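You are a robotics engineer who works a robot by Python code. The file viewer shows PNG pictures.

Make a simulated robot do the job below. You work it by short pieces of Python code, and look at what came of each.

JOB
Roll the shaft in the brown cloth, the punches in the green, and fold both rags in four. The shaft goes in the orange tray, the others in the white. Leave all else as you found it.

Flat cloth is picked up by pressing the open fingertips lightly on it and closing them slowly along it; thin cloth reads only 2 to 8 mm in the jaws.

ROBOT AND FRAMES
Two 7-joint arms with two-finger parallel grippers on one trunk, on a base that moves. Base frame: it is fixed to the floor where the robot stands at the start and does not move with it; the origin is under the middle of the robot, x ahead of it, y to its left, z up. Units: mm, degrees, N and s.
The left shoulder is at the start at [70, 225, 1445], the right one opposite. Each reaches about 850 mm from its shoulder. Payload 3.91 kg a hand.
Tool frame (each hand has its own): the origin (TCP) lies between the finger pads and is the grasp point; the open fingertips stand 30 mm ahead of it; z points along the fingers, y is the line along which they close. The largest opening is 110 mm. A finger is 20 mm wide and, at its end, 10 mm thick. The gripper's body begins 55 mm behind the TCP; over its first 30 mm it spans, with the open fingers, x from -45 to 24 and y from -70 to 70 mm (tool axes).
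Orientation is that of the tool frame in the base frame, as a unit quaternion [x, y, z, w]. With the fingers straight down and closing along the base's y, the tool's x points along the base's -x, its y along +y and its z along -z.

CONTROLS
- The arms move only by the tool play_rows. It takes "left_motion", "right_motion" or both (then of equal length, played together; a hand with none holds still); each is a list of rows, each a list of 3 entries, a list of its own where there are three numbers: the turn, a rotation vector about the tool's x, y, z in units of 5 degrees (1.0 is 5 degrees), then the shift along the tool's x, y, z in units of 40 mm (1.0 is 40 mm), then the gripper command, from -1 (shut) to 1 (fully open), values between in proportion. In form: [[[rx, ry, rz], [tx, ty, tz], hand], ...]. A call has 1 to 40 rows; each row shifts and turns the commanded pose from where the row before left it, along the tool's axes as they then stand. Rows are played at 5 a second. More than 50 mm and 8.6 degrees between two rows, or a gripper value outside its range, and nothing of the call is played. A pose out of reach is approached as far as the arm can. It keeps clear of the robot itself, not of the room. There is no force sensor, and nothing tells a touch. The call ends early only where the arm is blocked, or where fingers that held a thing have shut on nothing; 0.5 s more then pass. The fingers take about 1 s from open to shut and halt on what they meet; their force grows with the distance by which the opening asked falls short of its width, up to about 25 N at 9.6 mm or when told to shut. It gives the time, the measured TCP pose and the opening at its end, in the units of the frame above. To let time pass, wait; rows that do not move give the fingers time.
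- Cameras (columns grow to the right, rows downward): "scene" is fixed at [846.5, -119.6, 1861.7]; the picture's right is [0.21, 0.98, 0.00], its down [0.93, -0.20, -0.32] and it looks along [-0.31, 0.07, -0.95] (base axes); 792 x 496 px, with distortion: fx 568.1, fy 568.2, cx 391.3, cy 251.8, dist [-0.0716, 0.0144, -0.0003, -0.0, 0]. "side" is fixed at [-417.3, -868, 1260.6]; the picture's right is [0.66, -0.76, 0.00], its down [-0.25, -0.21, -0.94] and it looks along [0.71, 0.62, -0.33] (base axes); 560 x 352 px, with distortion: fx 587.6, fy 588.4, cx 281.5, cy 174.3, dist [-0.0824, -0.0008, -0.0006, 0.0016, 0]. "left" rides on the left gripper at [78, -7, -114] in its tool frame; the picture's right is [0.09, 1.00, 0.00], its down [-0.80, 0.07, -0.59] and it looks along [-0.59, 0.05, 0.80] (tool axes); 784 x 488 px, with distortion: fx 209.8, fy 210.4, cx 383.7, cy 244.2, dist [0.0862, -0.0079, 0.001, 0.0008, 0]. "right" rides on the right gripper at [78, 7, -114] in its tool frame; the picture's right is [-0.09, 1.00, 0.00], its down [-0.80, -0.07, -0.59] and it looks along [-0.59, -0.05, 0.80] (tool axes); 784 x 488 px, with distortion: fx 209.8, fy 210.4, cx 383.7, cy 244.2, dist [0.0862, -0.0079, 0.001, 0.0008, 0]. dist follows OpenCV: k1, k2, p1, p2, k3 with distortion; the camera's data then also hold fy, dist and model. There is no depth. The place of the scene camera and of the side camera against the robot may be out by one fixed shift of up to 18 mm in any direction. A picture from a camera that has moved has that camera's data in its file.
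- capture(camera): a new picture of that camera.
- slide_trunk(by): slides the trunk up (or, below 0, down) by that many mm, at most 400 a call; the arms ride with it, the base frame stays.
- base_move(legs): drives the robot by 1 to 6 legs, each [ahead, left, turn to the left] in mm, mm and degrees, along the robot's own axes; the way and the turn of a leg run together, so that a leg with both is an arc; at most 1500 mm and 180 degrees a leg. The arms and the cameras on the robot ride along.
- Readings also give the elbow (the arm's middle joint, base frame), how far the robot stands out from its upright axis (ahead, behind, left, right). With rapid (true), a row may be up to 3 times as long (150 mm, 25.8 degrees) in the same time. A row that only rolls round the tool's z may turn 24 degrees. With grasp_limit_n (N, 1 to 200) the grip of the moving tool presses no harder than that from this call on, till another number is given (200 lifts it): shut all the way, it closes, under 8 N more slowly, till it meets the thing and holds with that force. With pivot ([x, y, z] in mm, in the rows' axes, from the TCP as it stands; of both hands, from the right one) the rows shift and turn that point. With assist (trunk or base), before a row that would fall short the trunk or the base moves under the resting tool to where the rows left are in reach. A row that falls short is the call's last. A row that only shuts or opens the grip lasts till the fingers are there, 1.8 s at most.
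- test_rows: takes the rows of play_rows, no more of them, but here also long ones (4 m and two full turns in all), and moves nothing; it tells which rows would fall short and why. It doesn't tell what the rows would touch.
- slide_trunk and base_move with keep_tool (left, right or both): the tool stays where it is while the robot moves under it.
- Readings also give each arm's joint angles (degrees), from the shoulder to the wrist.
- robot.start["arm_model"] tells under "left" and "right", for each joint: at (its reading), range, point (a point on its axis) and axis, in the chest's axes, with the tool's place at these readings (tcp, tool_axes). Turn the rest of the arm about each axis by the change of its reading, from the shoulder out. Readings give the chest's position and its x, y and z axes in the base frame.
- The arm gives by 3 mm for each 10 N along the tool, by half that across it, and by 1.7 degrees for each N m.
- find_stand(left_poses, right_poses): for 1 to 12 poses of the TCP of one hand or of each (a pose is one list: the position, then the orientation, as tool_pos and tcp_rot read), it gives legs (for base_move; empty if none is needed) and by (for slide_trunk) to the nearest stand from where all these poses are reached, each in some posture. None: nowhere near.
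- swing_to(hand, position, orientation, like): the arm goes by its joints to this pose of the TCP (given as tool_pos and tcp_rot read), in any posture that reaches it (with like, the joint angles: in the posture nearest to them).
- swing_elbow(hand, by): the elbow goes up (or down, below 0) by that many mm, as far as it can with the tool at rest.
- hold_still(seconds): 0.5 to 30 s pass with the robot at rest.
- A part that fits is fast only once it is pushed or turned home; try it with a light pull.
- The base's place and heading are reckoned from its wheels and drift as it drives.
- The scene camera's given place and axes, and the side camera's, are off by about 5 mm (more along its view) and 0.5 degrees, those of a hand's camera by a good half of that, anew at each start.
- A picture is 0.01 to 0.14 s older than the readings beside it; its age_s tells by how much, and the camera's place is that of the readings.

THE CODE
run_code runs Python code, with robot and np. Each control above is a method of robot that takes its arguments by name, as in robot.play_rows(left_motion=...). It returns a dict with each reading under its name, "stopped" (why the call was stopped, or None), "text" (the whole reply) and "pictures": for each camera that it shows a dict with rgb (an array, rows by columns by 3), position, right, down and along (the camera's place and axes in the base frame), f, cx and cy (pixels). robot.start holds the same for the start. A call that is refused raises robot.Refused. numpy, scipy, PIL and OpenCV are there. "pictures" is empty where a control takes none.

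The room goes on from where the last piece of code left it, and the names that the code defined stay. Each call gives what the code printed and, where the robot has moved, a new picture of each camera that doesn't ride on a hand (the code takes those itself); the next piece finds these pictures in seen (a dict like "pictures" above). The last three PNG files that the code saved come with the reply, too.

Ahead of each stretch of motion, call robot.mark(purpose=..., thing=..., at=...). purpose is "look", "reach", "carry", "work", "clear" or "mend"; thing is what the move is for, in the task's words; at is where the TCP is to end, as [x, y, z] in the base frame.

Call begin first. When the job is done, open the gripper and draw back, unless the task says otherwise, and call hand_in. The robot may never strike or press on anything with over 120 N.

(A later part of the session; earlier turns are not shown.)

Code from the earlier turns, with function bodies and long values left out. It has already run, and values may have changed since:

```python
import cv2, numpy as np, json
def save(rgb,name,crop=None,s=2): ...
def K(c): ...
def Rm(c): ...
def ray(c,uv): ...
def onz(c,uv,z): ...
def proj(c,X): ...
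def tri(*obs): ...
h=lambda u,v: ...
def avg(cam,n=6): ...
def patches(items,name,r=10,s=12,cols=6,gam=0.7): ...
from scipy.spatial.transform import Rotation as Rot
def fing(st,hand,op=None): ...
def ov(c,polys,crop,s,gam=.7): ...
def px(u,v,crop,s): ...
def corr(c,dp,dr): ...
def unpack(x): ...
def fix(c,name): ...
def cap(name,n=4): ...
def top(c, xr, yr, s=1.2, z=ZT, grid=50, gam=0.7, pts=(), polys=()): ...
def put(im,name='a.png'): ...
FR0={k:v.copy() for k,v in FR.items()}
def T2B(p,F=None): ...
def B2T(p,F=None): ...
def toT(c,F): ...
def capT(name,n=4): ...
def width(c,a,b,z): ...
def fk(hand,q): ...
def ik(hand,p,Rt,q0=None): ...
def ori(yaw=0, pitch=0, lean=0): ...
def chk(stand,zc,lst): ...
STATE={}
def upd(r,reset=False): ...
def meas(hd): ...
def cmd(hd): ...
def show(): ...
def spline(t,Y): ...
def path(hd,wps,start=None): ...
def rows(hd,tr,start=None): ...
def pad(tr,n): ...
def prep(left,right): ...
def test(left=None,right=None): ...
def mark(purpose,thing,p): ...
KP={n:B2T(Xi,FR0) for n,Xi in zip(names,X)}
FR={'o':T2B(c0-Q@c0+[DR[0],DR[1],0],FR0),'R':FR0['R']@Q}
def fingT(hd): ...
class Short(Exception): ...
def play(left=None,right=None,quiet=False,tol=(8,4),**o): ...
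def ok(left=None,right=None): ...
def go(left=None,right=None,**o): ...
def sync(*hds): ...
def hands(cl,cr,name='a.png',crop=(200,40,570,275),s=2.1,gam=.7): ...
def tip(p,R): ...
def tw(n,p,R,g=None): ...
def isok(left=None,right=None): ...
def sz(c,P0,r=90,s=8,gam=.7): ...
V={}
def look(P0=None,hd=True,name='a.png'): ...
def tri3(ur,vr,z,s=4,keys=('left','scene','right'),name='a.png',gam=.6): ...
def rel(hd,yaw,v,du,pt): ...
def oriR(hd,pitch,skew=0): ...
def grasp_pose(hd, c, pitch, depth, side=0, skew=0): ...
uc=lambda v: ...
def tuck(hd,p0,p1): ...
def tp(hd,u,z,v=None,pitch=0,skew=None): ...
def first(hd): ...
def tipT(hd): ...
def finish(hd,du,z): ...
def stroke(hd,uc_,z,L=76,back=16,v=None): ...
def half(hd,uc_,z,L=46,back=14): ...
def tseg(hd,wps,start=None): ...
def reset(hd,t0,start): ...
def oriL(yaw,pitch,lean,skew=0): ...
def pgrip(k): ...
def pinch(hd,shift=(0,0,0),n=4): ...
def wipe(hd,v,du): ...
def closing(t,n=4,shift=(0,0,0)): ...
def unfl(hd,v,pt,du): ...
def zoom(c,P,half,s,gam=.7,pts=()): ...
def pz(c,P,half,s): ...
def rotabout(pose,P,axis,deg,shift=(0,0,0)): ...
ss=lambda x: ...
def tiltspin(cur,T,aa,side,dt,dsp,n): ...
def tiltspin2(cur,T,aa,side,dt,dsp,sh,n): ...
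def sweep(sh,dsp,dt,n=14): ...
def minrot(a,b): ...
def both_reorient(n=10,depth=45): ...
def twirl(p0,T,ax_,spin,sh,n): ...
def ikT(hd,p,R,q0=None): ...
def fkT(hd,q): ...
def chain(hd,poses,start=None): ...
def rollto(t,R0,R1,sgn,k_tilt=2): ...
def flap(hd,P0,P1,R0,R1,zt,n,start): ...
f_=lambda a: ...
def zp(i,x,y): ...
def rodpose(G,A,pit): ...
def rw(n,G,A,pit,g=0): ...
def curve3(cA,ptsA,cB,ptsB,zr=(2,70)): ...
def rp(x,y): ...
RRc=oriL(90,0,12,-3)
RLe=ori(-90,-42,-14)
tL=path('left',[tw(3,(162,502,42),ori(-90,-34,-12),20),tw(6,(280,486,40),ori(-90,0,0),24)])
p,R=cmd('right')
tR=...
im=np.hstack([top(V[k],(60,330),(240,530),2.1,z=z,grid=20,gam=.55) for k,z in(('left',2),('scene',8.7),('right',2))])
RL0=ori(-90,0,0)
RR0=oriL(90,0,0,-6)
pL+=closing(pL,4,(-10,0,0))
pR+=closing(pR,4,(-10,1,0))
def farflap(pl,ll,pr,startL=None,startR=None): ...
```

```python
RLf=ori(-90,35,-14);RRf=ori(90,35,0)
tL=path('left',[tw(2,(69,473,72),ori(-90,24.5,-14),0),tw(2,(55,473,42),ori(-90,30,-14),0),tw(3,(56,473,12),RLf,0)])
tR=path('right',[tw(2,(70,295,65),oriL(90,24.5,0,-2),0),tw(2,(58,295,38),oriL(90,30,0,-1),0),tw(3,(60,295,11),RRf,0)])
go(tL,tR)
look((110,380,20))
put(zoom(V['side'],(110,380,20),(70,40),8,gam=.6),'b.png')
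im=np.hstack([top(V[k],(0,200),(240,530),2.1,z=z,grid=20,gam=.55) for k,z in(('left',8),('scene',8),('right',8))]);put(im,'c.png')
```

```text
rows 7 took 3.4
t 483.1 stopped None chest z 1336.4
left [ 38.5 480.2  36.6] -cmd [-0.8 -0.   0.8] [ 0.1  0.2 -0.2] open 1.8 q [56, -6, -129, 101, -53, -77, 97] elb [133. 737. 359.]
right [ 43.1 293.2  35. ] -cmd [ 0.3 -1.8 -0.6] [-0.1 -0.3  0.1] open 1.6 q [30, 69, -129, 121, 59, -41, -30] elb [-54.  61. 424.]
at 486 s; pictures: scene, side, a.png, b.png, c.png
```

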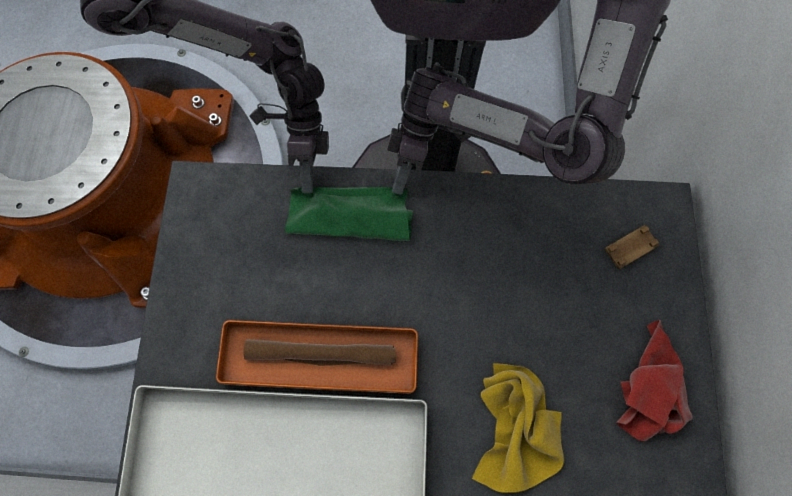

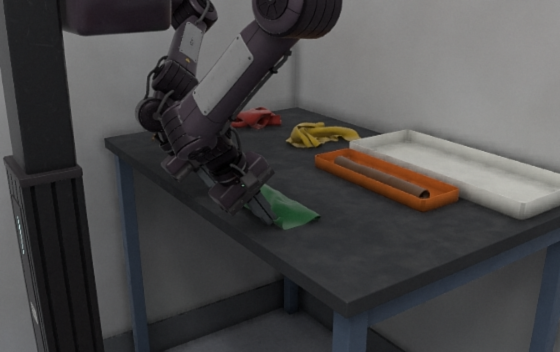

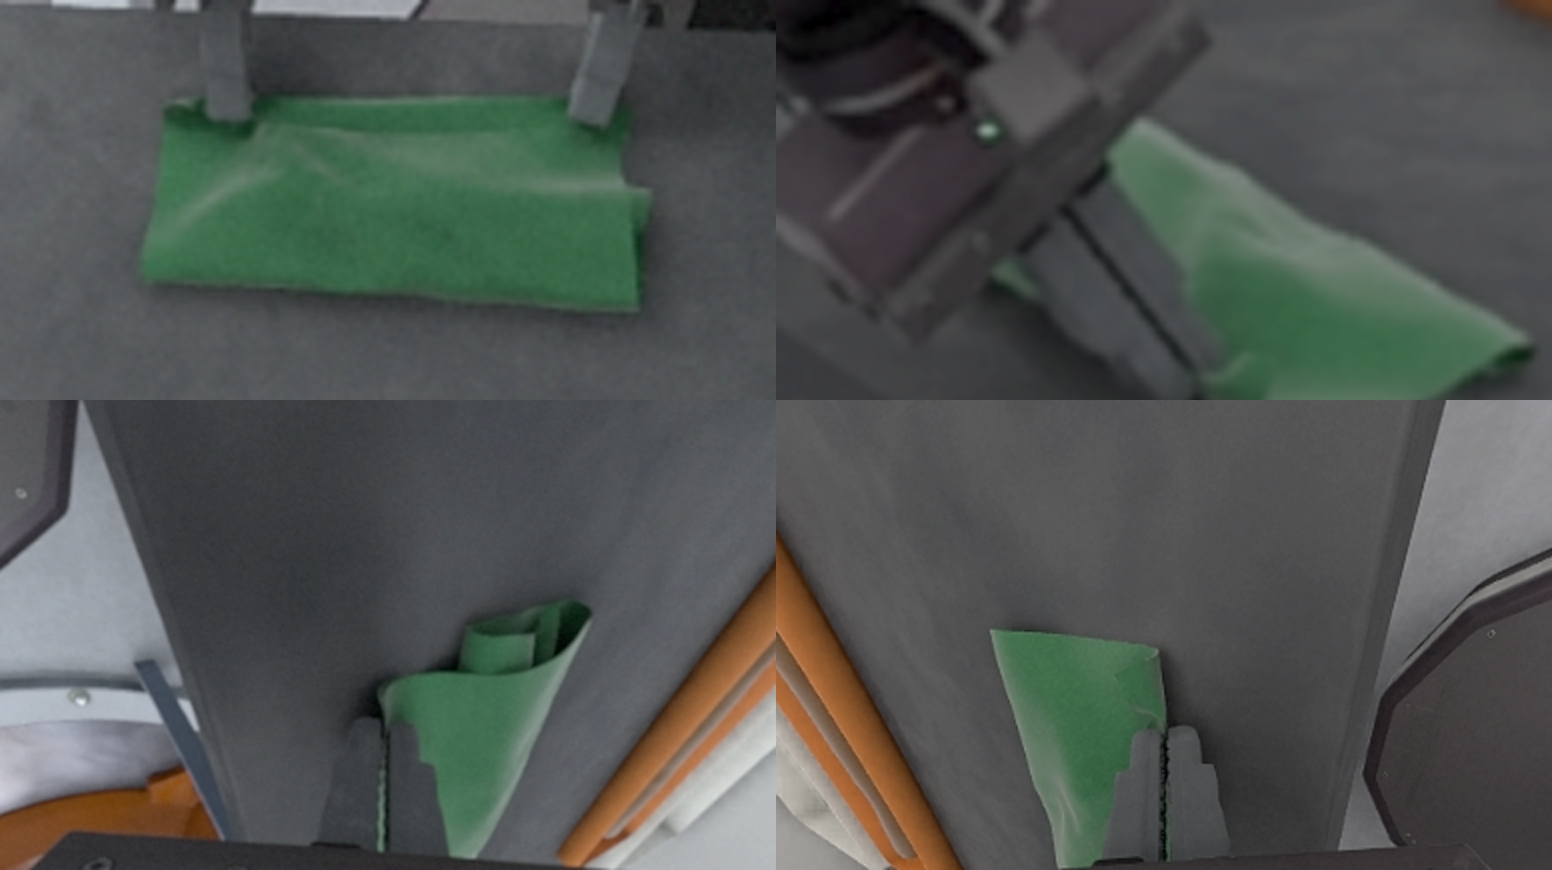

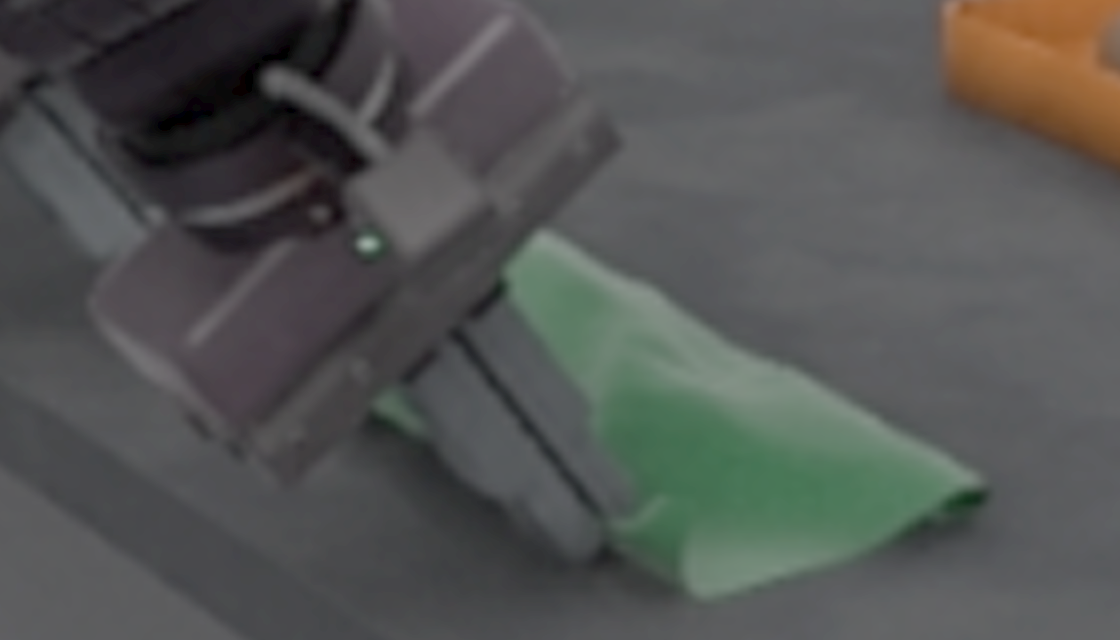

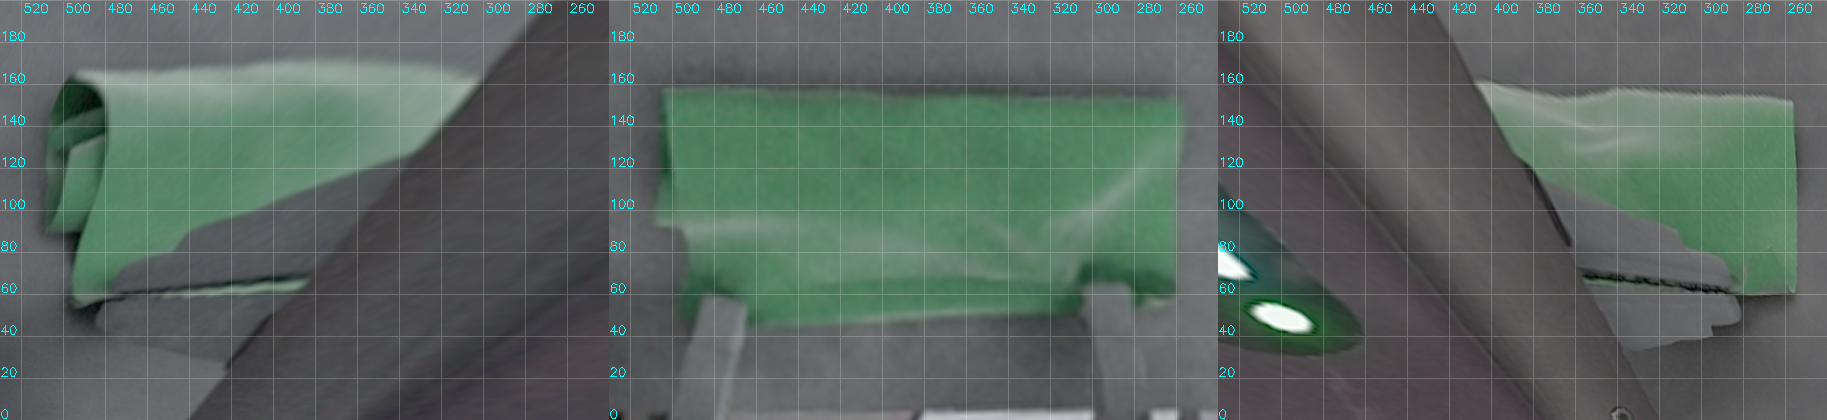

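```python
RRg=oriL(90,0,0,-2)
mark('clear','green cloth',tip((122,415,52),RRg))
tL=path('left',[tw(2,(53,473,15),RLf,14),tw(3,(30,480,42),ori(-90,28,-14),22),tw(7,(90,600,95),ori(-90,0,-12),30)])
tR=path('right',[tw(2,(57,295,14),RRf,14),tw(3,(36,298,42),ori(90,28,0),26),tw(7,(120,412,56),RRg,84)])
go(tL,tR)
look((110,380,20))
put(zoom(V['side'],(110,380,20),(70,40),8,gam=.6),'b.png')
im=np.hstack([top(V[k],(0,200),(240,530),2.1,z=z,grid=20,gam=.55) for k,z in(('left',8),('scene',8),('right',8))]);put(im,'c.png')
```

```text
rows 12 took 6.4
t 489.5 stopped None chest z 1336.2
left [ 89.4 606.7 124.3] -cmd [-0.6  0.5 -0. ] [-0.  0. -0.] open 29.9 q [63, 37, -99, 125, -68, -32, 80] elb [119. 948. 417.]
right [119.9 411.1  85.2] -cmd [-0.1 -0.9 -0.8] [-0.2 -0.   0. ] open 84.0 q [54, 47, -92, 119, -76, -35, 70] elb [ 74. 131. 408.]
at 489 s; pictures: scene, side, a.png, b.png, c.png
```

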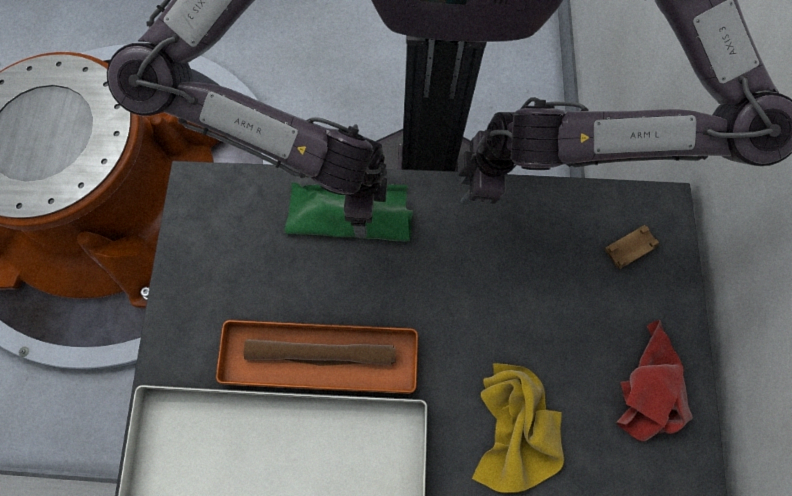

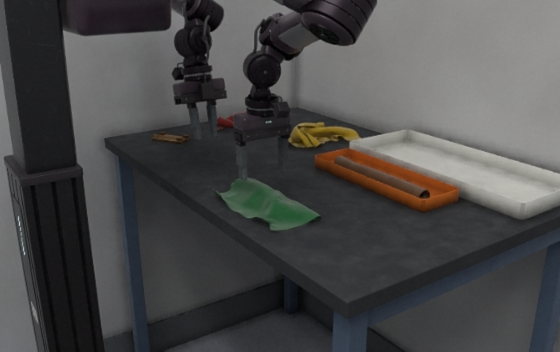

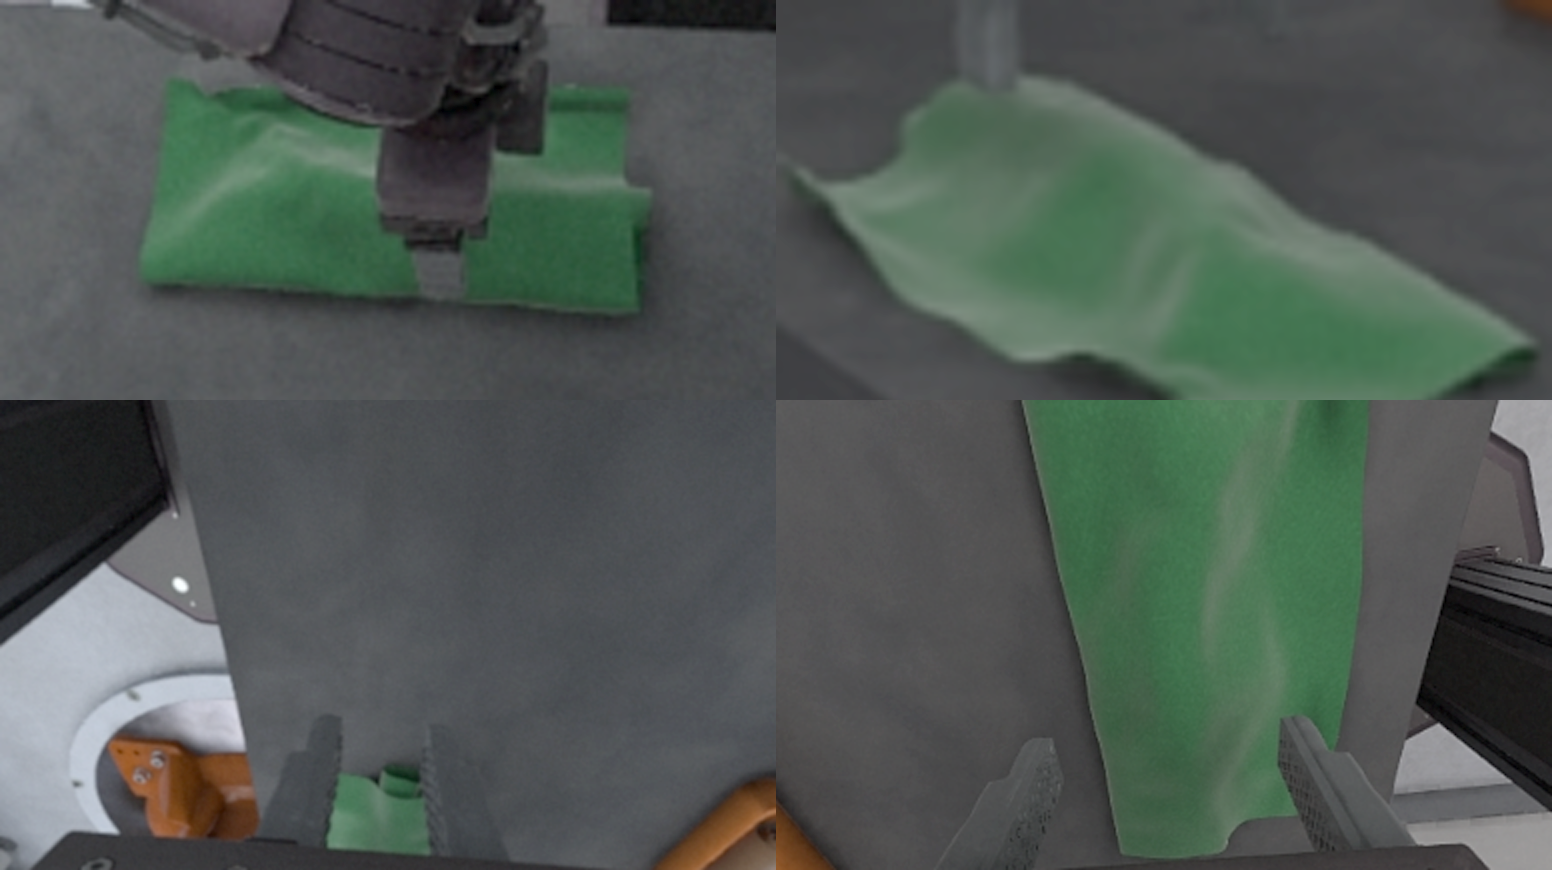

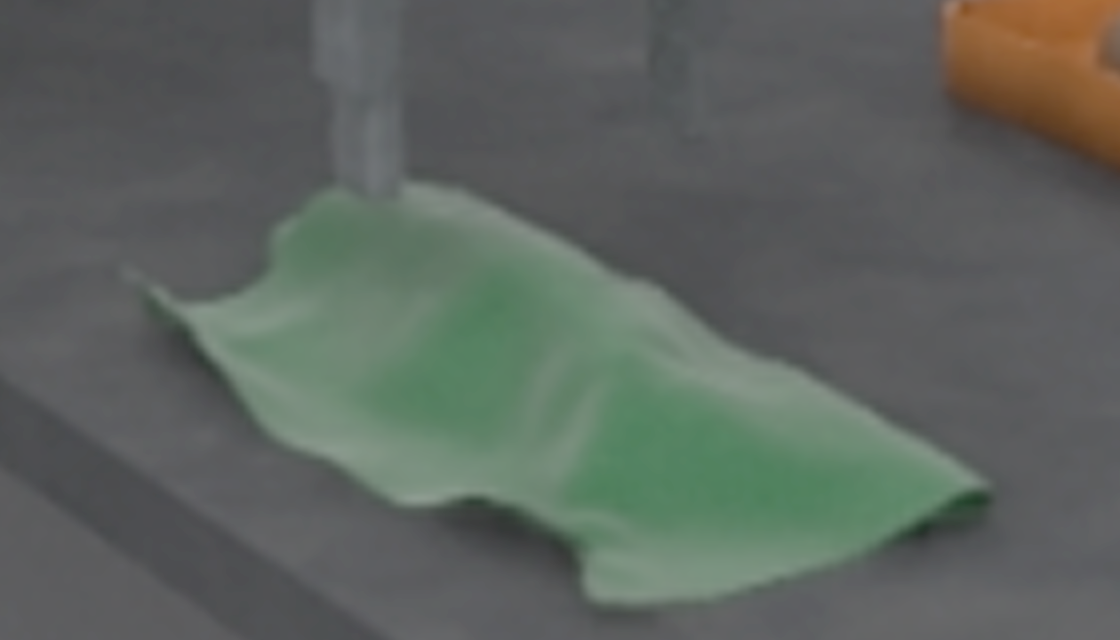

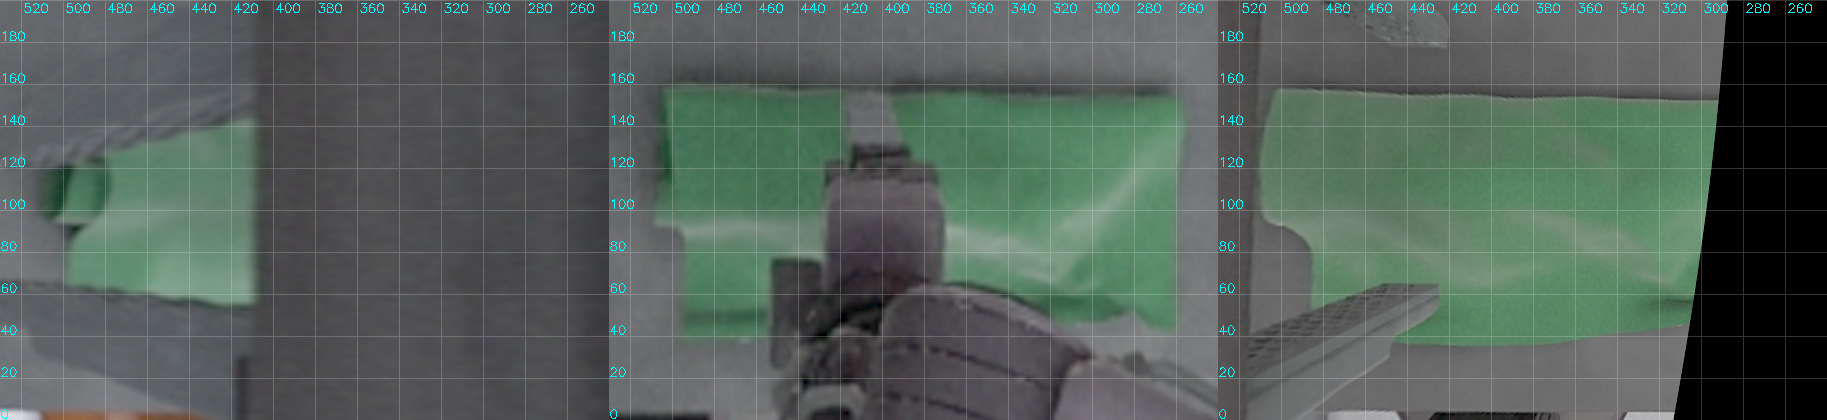

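```python
print({k:v for k,v in STATE.items() if not any(s in k for s in('joint','tool_pos','tcp_rot','elbow','opening'))})
print(FR,FR0)
print(KP)
put(np.vstack([top(V['scene'],(430,700),(-10,600),2.4,z=35,grid=20),top(V['side'],(430,700),(-10,600),2.4,z=35,grid=20)]),'a.png')
def poseB(P,R): return [float(x) for x in np.r_[T2B(tip(P,R)),Rot.from_matrix(FR['R']@R).as_quat()]]
r=robot.find_stand(right_poses=[poseB((575,195,70),ori(90,0,0)),poseB((512,195,8),ori(90,0,0)),poseB((575,195,110),ori(90,0,0))]);print(r['text'])
```

```text
{'stopped': None, 't': 489.5, 'trunk travel left (down, up)': [-832.0, 108.0], 'robot x, y, heading': [192.5, 138.2, -14.4], 'stands out': [400.0, 260.0, 450.0, 490.0], 'chest position': [197.0, 138.5, 1336.2], 'chest axes': [[0.9681, -0.2506, -0.0032], [0.2506, 0.9681, 0.0003], [0.003, -0.0011, 1.0]], 'arm_model': {'left': {'at': [19.46, 0.65, -1.26, 75.89, 11.32, -95.26, -10.26], 'range': [[-66.0, 170.0], [-23.0, 147.0], [-147.0, 147.0], [2.0, 144.0], [-84.0, 84.0], [-115.0, 115.0], [-172.0, 172.0]], 'point': [[65.4, 156.1, 0.3], [65.4, 226.1, 0.2], [95.6, 227.1, -84.5], [185.0, 228.9, -275.6], [470.6, 223.9, -268.1], [544.0, 237.2, -260.8], [544.4, 237.2, -315.8]], 'axis': [[0.0, -1.0, 0.0008], [0.9418, 0.0003, 0.3362], [-0.3362, -0.0106, 0.9417], [-0.017, -0.9997, -0.0173], [-0.0964, -0.0156, 0.9952], [0.1787, -0.9839, 0.0019], [-0.0062, 0.0008, 1.0]], 'slides': [False, False, False, False, False, False, False], 'tcp': [545.2, 237.1, -450.8], 'tool_axes': [[-1.0, -0.0006, -0.0062], [-0.0006, 1.0, -0.0008], [0.0062, -0.0008, -1.0]]}, 'right': {'at': [1.4, -0.17, 48.82, 100.34, -5.71, -101.09, -43.16], 'range': [[-66.0, 170.0], [-23.0, 147.0], [-147.0, 147.0], [2.0, 144.0], [-84.0, 84.0], [-115.0, 115.0], [-172.0, 172.0]], 'point': [[65.4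, -153.9, 0.5], [65.4, -223.9, 0.6], [67.8, -223.7, -89.4], [86.8, -238.2, -299.0], [272.8, -452.0, -262.8], [326.4, -502.4, -248.1], [326.7, -502.5, -303.1]], 'axis': [[0.0, -1.0, 0.0008], [-0.9996, 0.0, -0.0276], [0.0276, 0.0023, -0.9996], [-0.7523, -0.6585, -0.0222], [0.1453, -0.1329, -0.9804], [-0.6847, -0.7288, -0.0027], [0.0052, -0.0012, -1.0]], 'slides': [False, False, False, False, False, False, False], 'tcp': [327.4, -502.6, -438.1], 'tool_axes': [[-1.0, 0.001, -0.0052], [0.001, 1.0, -0.0012], [0.0052, -0.0012, -1.0]]}}, 'left hand out of reach, approached as far as the arm can': "row 3 (row 3: the arm would meet the robot's body; short by 27.0 mm and 6.0 degrees)"}
{'o': array([ 222.01218473, -446.77368936,  799.5       ]), 'R': array([[ 0.96843178,  0.24927874,  0.        ],
       [-0.24927874,  0.96843178,  0.        ],
       [ 0.        ,  0.        ,  1.        ]])} {'o': array([ 224.9, -443.8,  799.5]), 'R': array([[ 0.96766702,  0.25223112,  0.        ],
       [-0.25223112,  0.96766702, -0.        ],
       [-0.        ,  0.        ,  1.        ]])}
{'tNR': array([ 0.04452637,  0.0087533 , -1.4304246 ]), 'tNL': array([-2.32266224e-02,  1.08827416e+03, -2.40163133e-01]), 'gNR': array([ 27.97227643, 263.61558497,   0.7709166 ]), 'gNL': array([ 31.79671769, 515.73853562,   1.30020423]), 'gFR': array([311.02673016, 256.33151291,   0.99879032]), 'gFL': array([313.97591453, 508.41749016,   1.06717846]), 'bFR': array([290.12648589, 561.85327998,   1.22266617]), 'bFL': array([293.8492455 , 842.09499964,   1.36768136]), 'bNR': array([ 26.83133217, 568.26465552,   1.80404591]), 'bNL': array([ 30.28726733, 848.81486348,   1.76123355]), 'p1t': array([82.48240444, 23.85709383,  7.43245016]), 'p2t': array([185.71825579,  33.43705535,   6.64645615]), 'p3t': array([223.2190053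 ,  73.26580416,   7.38690744]), 'p4t': array([259.11224335,  69.13310403,   7.06865407])}
legs: [[150.0, 0.0, 0.0], [0.0, 0.0, 15.0]]
by: -100.0
at 489 s; pictures: scene, side, a.png
```

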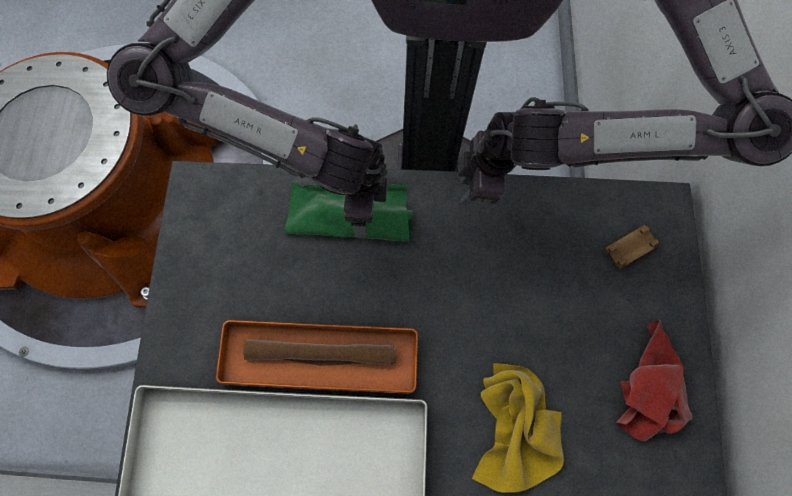

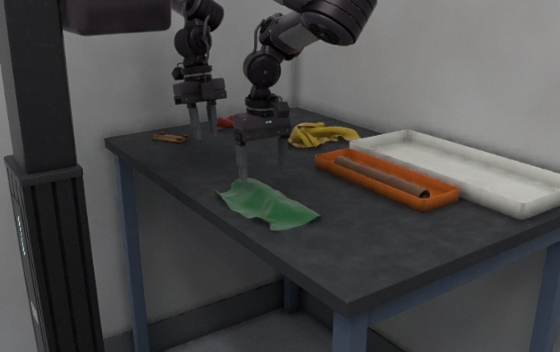

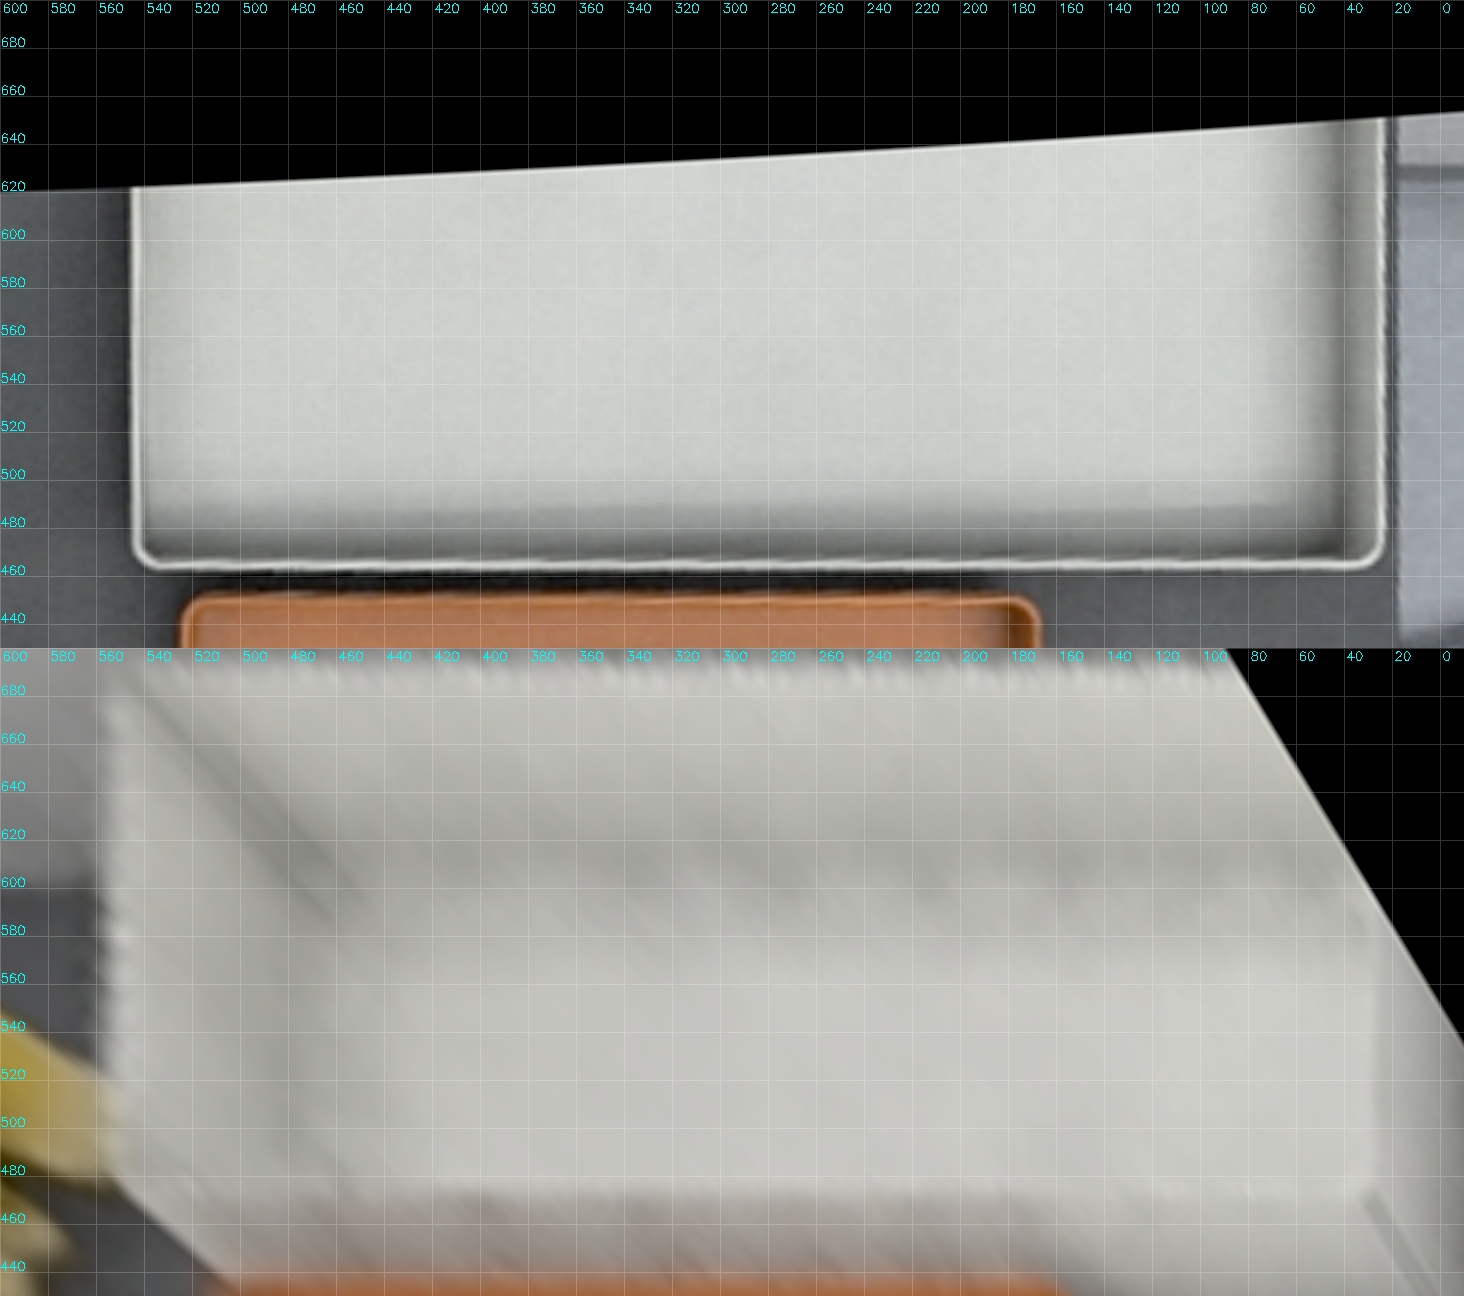

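```python
def reach(hd,P,R,sh,q0):
    p=tip(P,R)-np.array(sh,float)
    q,e,pts=ikT(hd,p,R,q0);return q.round().astype(int).tolist(),round(e,1),(pts[3]+np.array(sh)).round().astype(int).tolist()
qr=STATE['right_joint angles']
for sh in[(140,70,0),(120,70,-80)]:
    print(sh)
    for P,R in[((575,195,75),ori(90,0,0)),((512,195,8),ori(90,0,0)),((600,250,12),ori(0,0,0)),((575,545,130),ori(0,0,0)),((575,380,300),ori(0,0,0)),((600,250,12),ori(0,0,30))]:
        print(P,reach('right',P,R,sh,qr))
# column front from the scene and side cameras
put(np.hstack([ov(V['scene'],[],(330,0,560,200),3),ov(V['side'],[],(0,0,230,200),3)]),'a.png')
for u in(-260,-224,-190): print(u,proj(V['side'],np.array([u,559-60,0.])).round(),proj(V['side'],np.array([u,559+60,0.])).round(),proj(V['scene'],np.array([u,559,0.])).round())
```

```text
(140, 70, 0)
(575, 195, 75) ([81, 25, -142, 28, -48, 41, 23], np.float64(0.0), [306, 289, 480])
(512, 195, 8) ([65, 38, -92, 34, -63, 3, -3], np.float64(0.0), [259, 237, 429])
(600, 250, 12) ([68, 14, -145, 11, -40, 46, 122], np.float64(12.2), [303, 346, 414])
(575, 545, 130) ([79, 3, -93, 35, -79, -4, 121], np.float64(0.0), [330, 409, 479])
(575, 380, 300) ([109, 26, -118, 60, -82, 24, 121], np.float64(0.0), [300, 289, 617])
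(600, 250, 12) ([62, 24, -141, 7, 0, 67, 145], np.float64(35.1), [274, 295, 393])
(120, 70, -80)
(575, 195, 75) ([90, 25, -145, 29, -56, 46, 19], np.float64(0.0), [293, 292, 443])
(512, 195, 8) ([73, 42, -89, 41, -73, 0, -1], np.float64(0.0), [240, 220, 387])
(600, 250, 12) ([78, 14, -145, 14, -50, 49, 115], np.float64(8.0), [299, 344, 379])
(575, 545, 130) ([91, 0, -106, 33, -82, 14, 124], np.float64(0.0), [315, 426, 457])
(575, 380, 300) ([119, 15, -136, 49, -82, 45, 116], np.float64(0.0), [279, 344, 586])
(600, 250, 12) ([70, 25, -144, 7, 0, 75, 149], np.float64(22.1), [269, 291, 345])
-260 [ 72. 227.] [ 56. 207.] [440.  66.]
-224 [ 91. 223.] [ 73. 204.] [440.  79.]
-190 [107. 219.] [ 89. 200.] [440.  92.]
at 489 s; pictures: a.png
```

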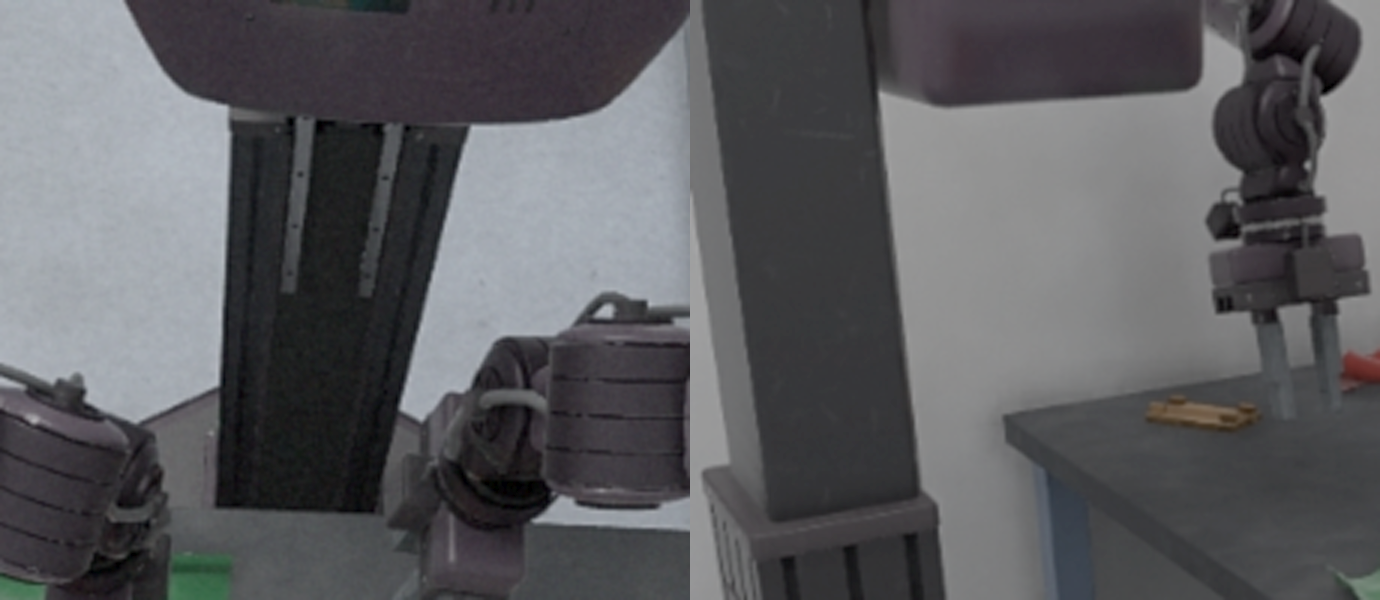

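```python
RRg=oriL(90,0,0,-2.5)
mark('reach','punches',tip((123.7,417,3.4),RRg))
tR=path('right',[tw(2,(123,416,36),RRg,74),tw(5,(123.7,417,3.6),RRg,71)])
p,R,g=tR[-1]
tR+=[(p+np.array([0,0,.15*i]),R,g) for i,g in enumerate([66,61,56,45,0],1)]
go(right=tR)
look((120,400,15))
w0=STATE['right_opening']
if 40<w0<68:
    mark('carry','punches',tip((135,417,30),RRg))
    go(right=path('right',[tw(9,(124,417,26),RRg,0)]))
    look((120,400,15))
put(zoom(V['side'],(110,380,20),(70,40),8,gam=.6),'b.png')
```

```text
rows 12 took 4.6
t 494.1 stopped None chest z 1336.2
left [ 89.2 606.8 124.4] -cmd [-0.8  0.5  0.1] [-0.  -0.1 -0. ] open 29.9 q [63, 37, -99, 125, -68, -31, 80] elb [119. 948. 417.]
right [124.5 415.7  34.4] -cmd [ 0.8 -1.3  0. ] [ 0.3 -0.2  0.4] open 30.1 q [50, 44, -94, 110, -66, -38, 60] elb [ 68. 140. 388.]
at 494 s; pictures: scene, side, a.png, b.png
```

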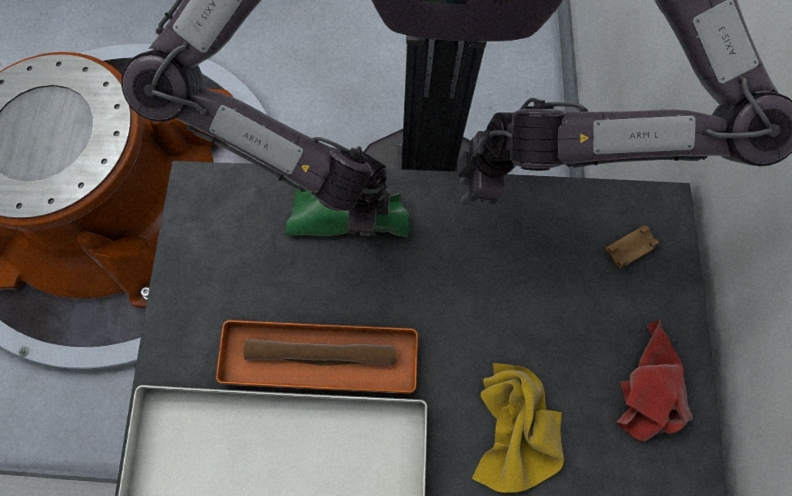

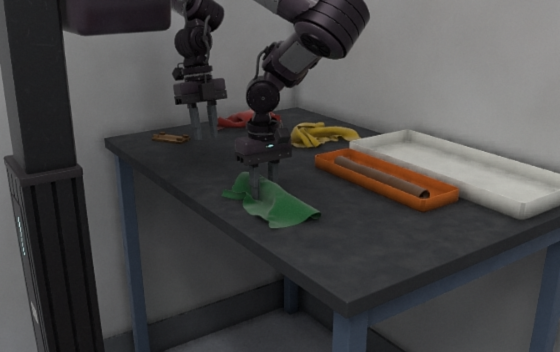

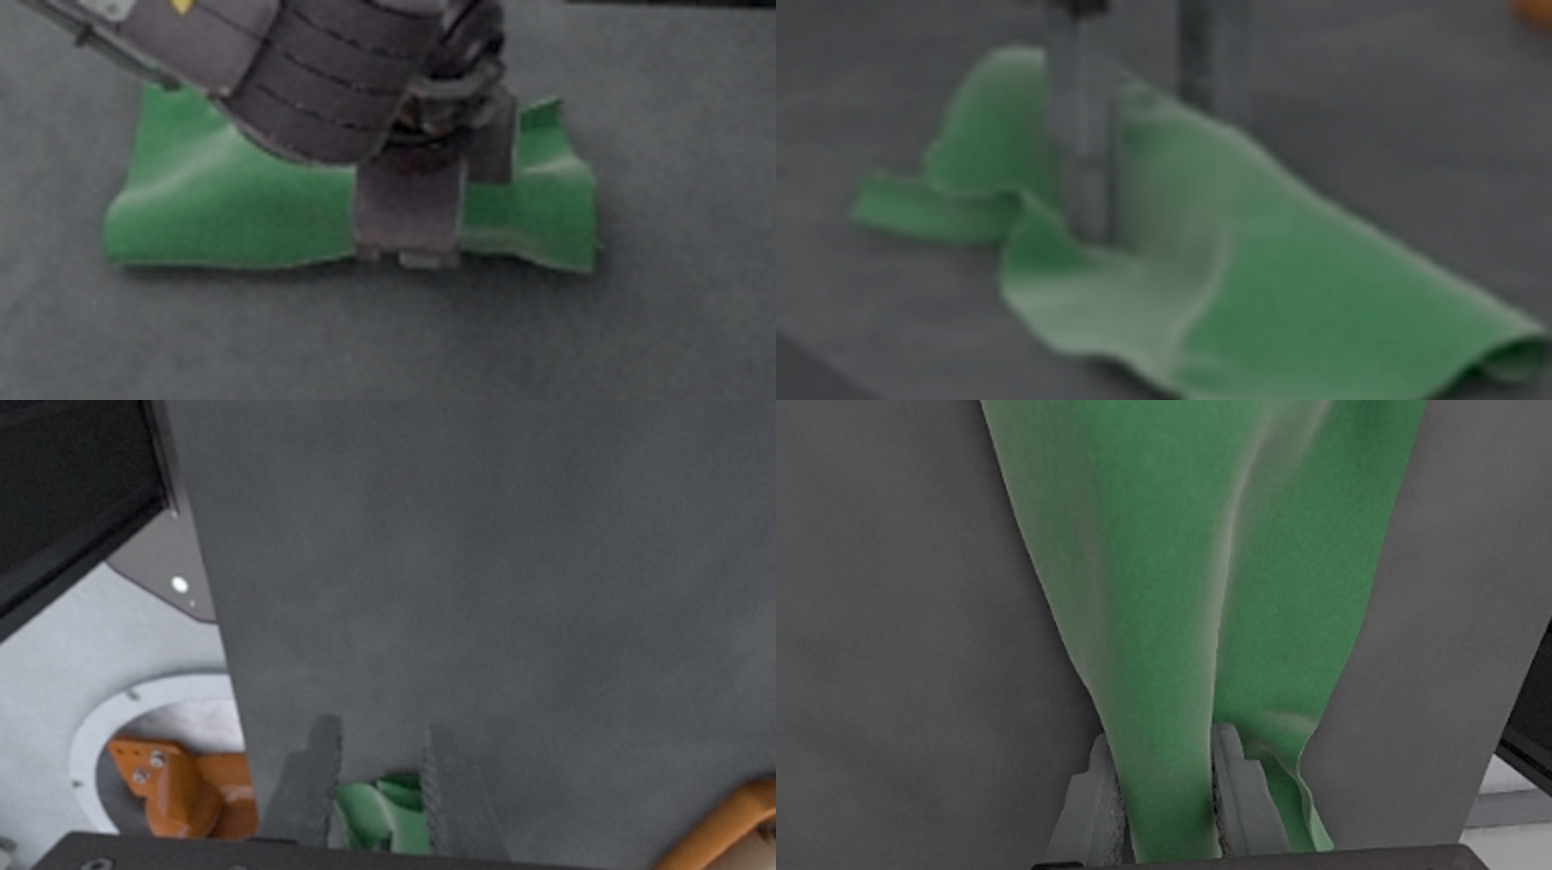

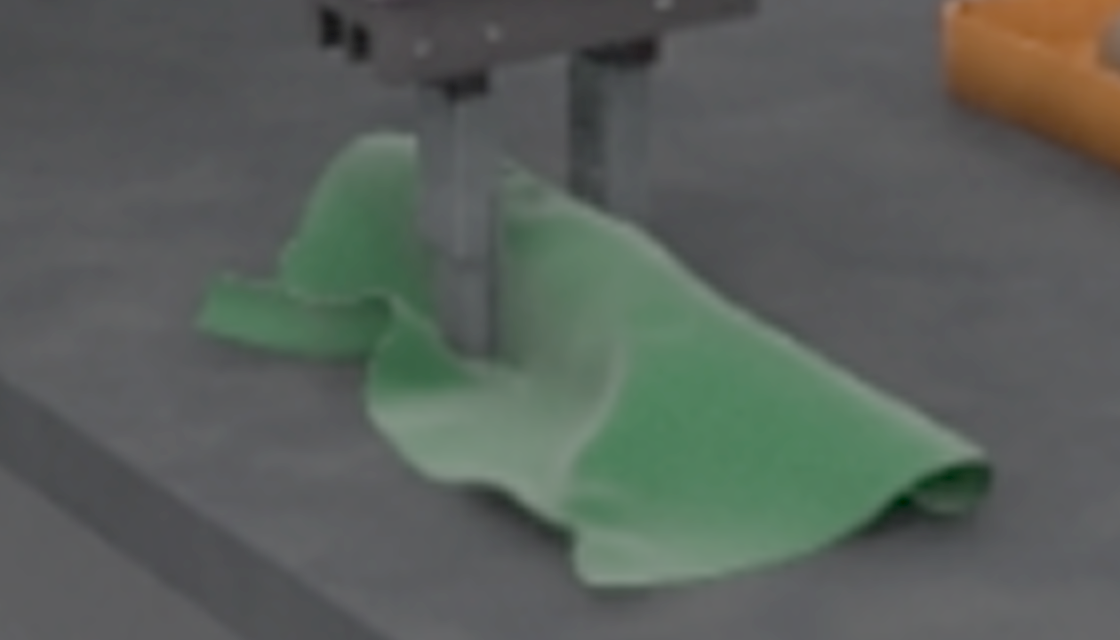

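```python
mark('carry','punches',tip((200,400,105),RRg))
go(right=path('right',[tw(4,(124,417,16),RRg,0),tw(5,(135,415,62),RRg,0)]))
look((130,400,60))
put(zoom(V['side'],(130,380,60),(70,45),8,gam=.6),'b.png')
put(np.hstack([zoom(V['left'],(130,480,70),(60,45),7,gam=.5),ov(V['right'],[],(230,0,545,315),2,gam=.55)]),'c.png')
```

```text
rows 9 took 2.3
t 496.4 stopped None chest z 1336.7
left [ 89.5 606.5 124.4] -cmd [-0.5  0.3  0.1] [-0.  0. -0.] open 29.9 q [62, 37, -99, 125, -68, -32, 80] elb [119. 948. 418.]
right [135.4 412.9  90.8] -cmd [ 0.4 -2.1 -1.2] [0.1 0.1 0.1] open 16.1 q [59, 46, -94, 117, -75, -32, 70] elb [ 85. 134. 419.]
at 497 s; pictures: scene, side, a.png, b.png, c.png
```

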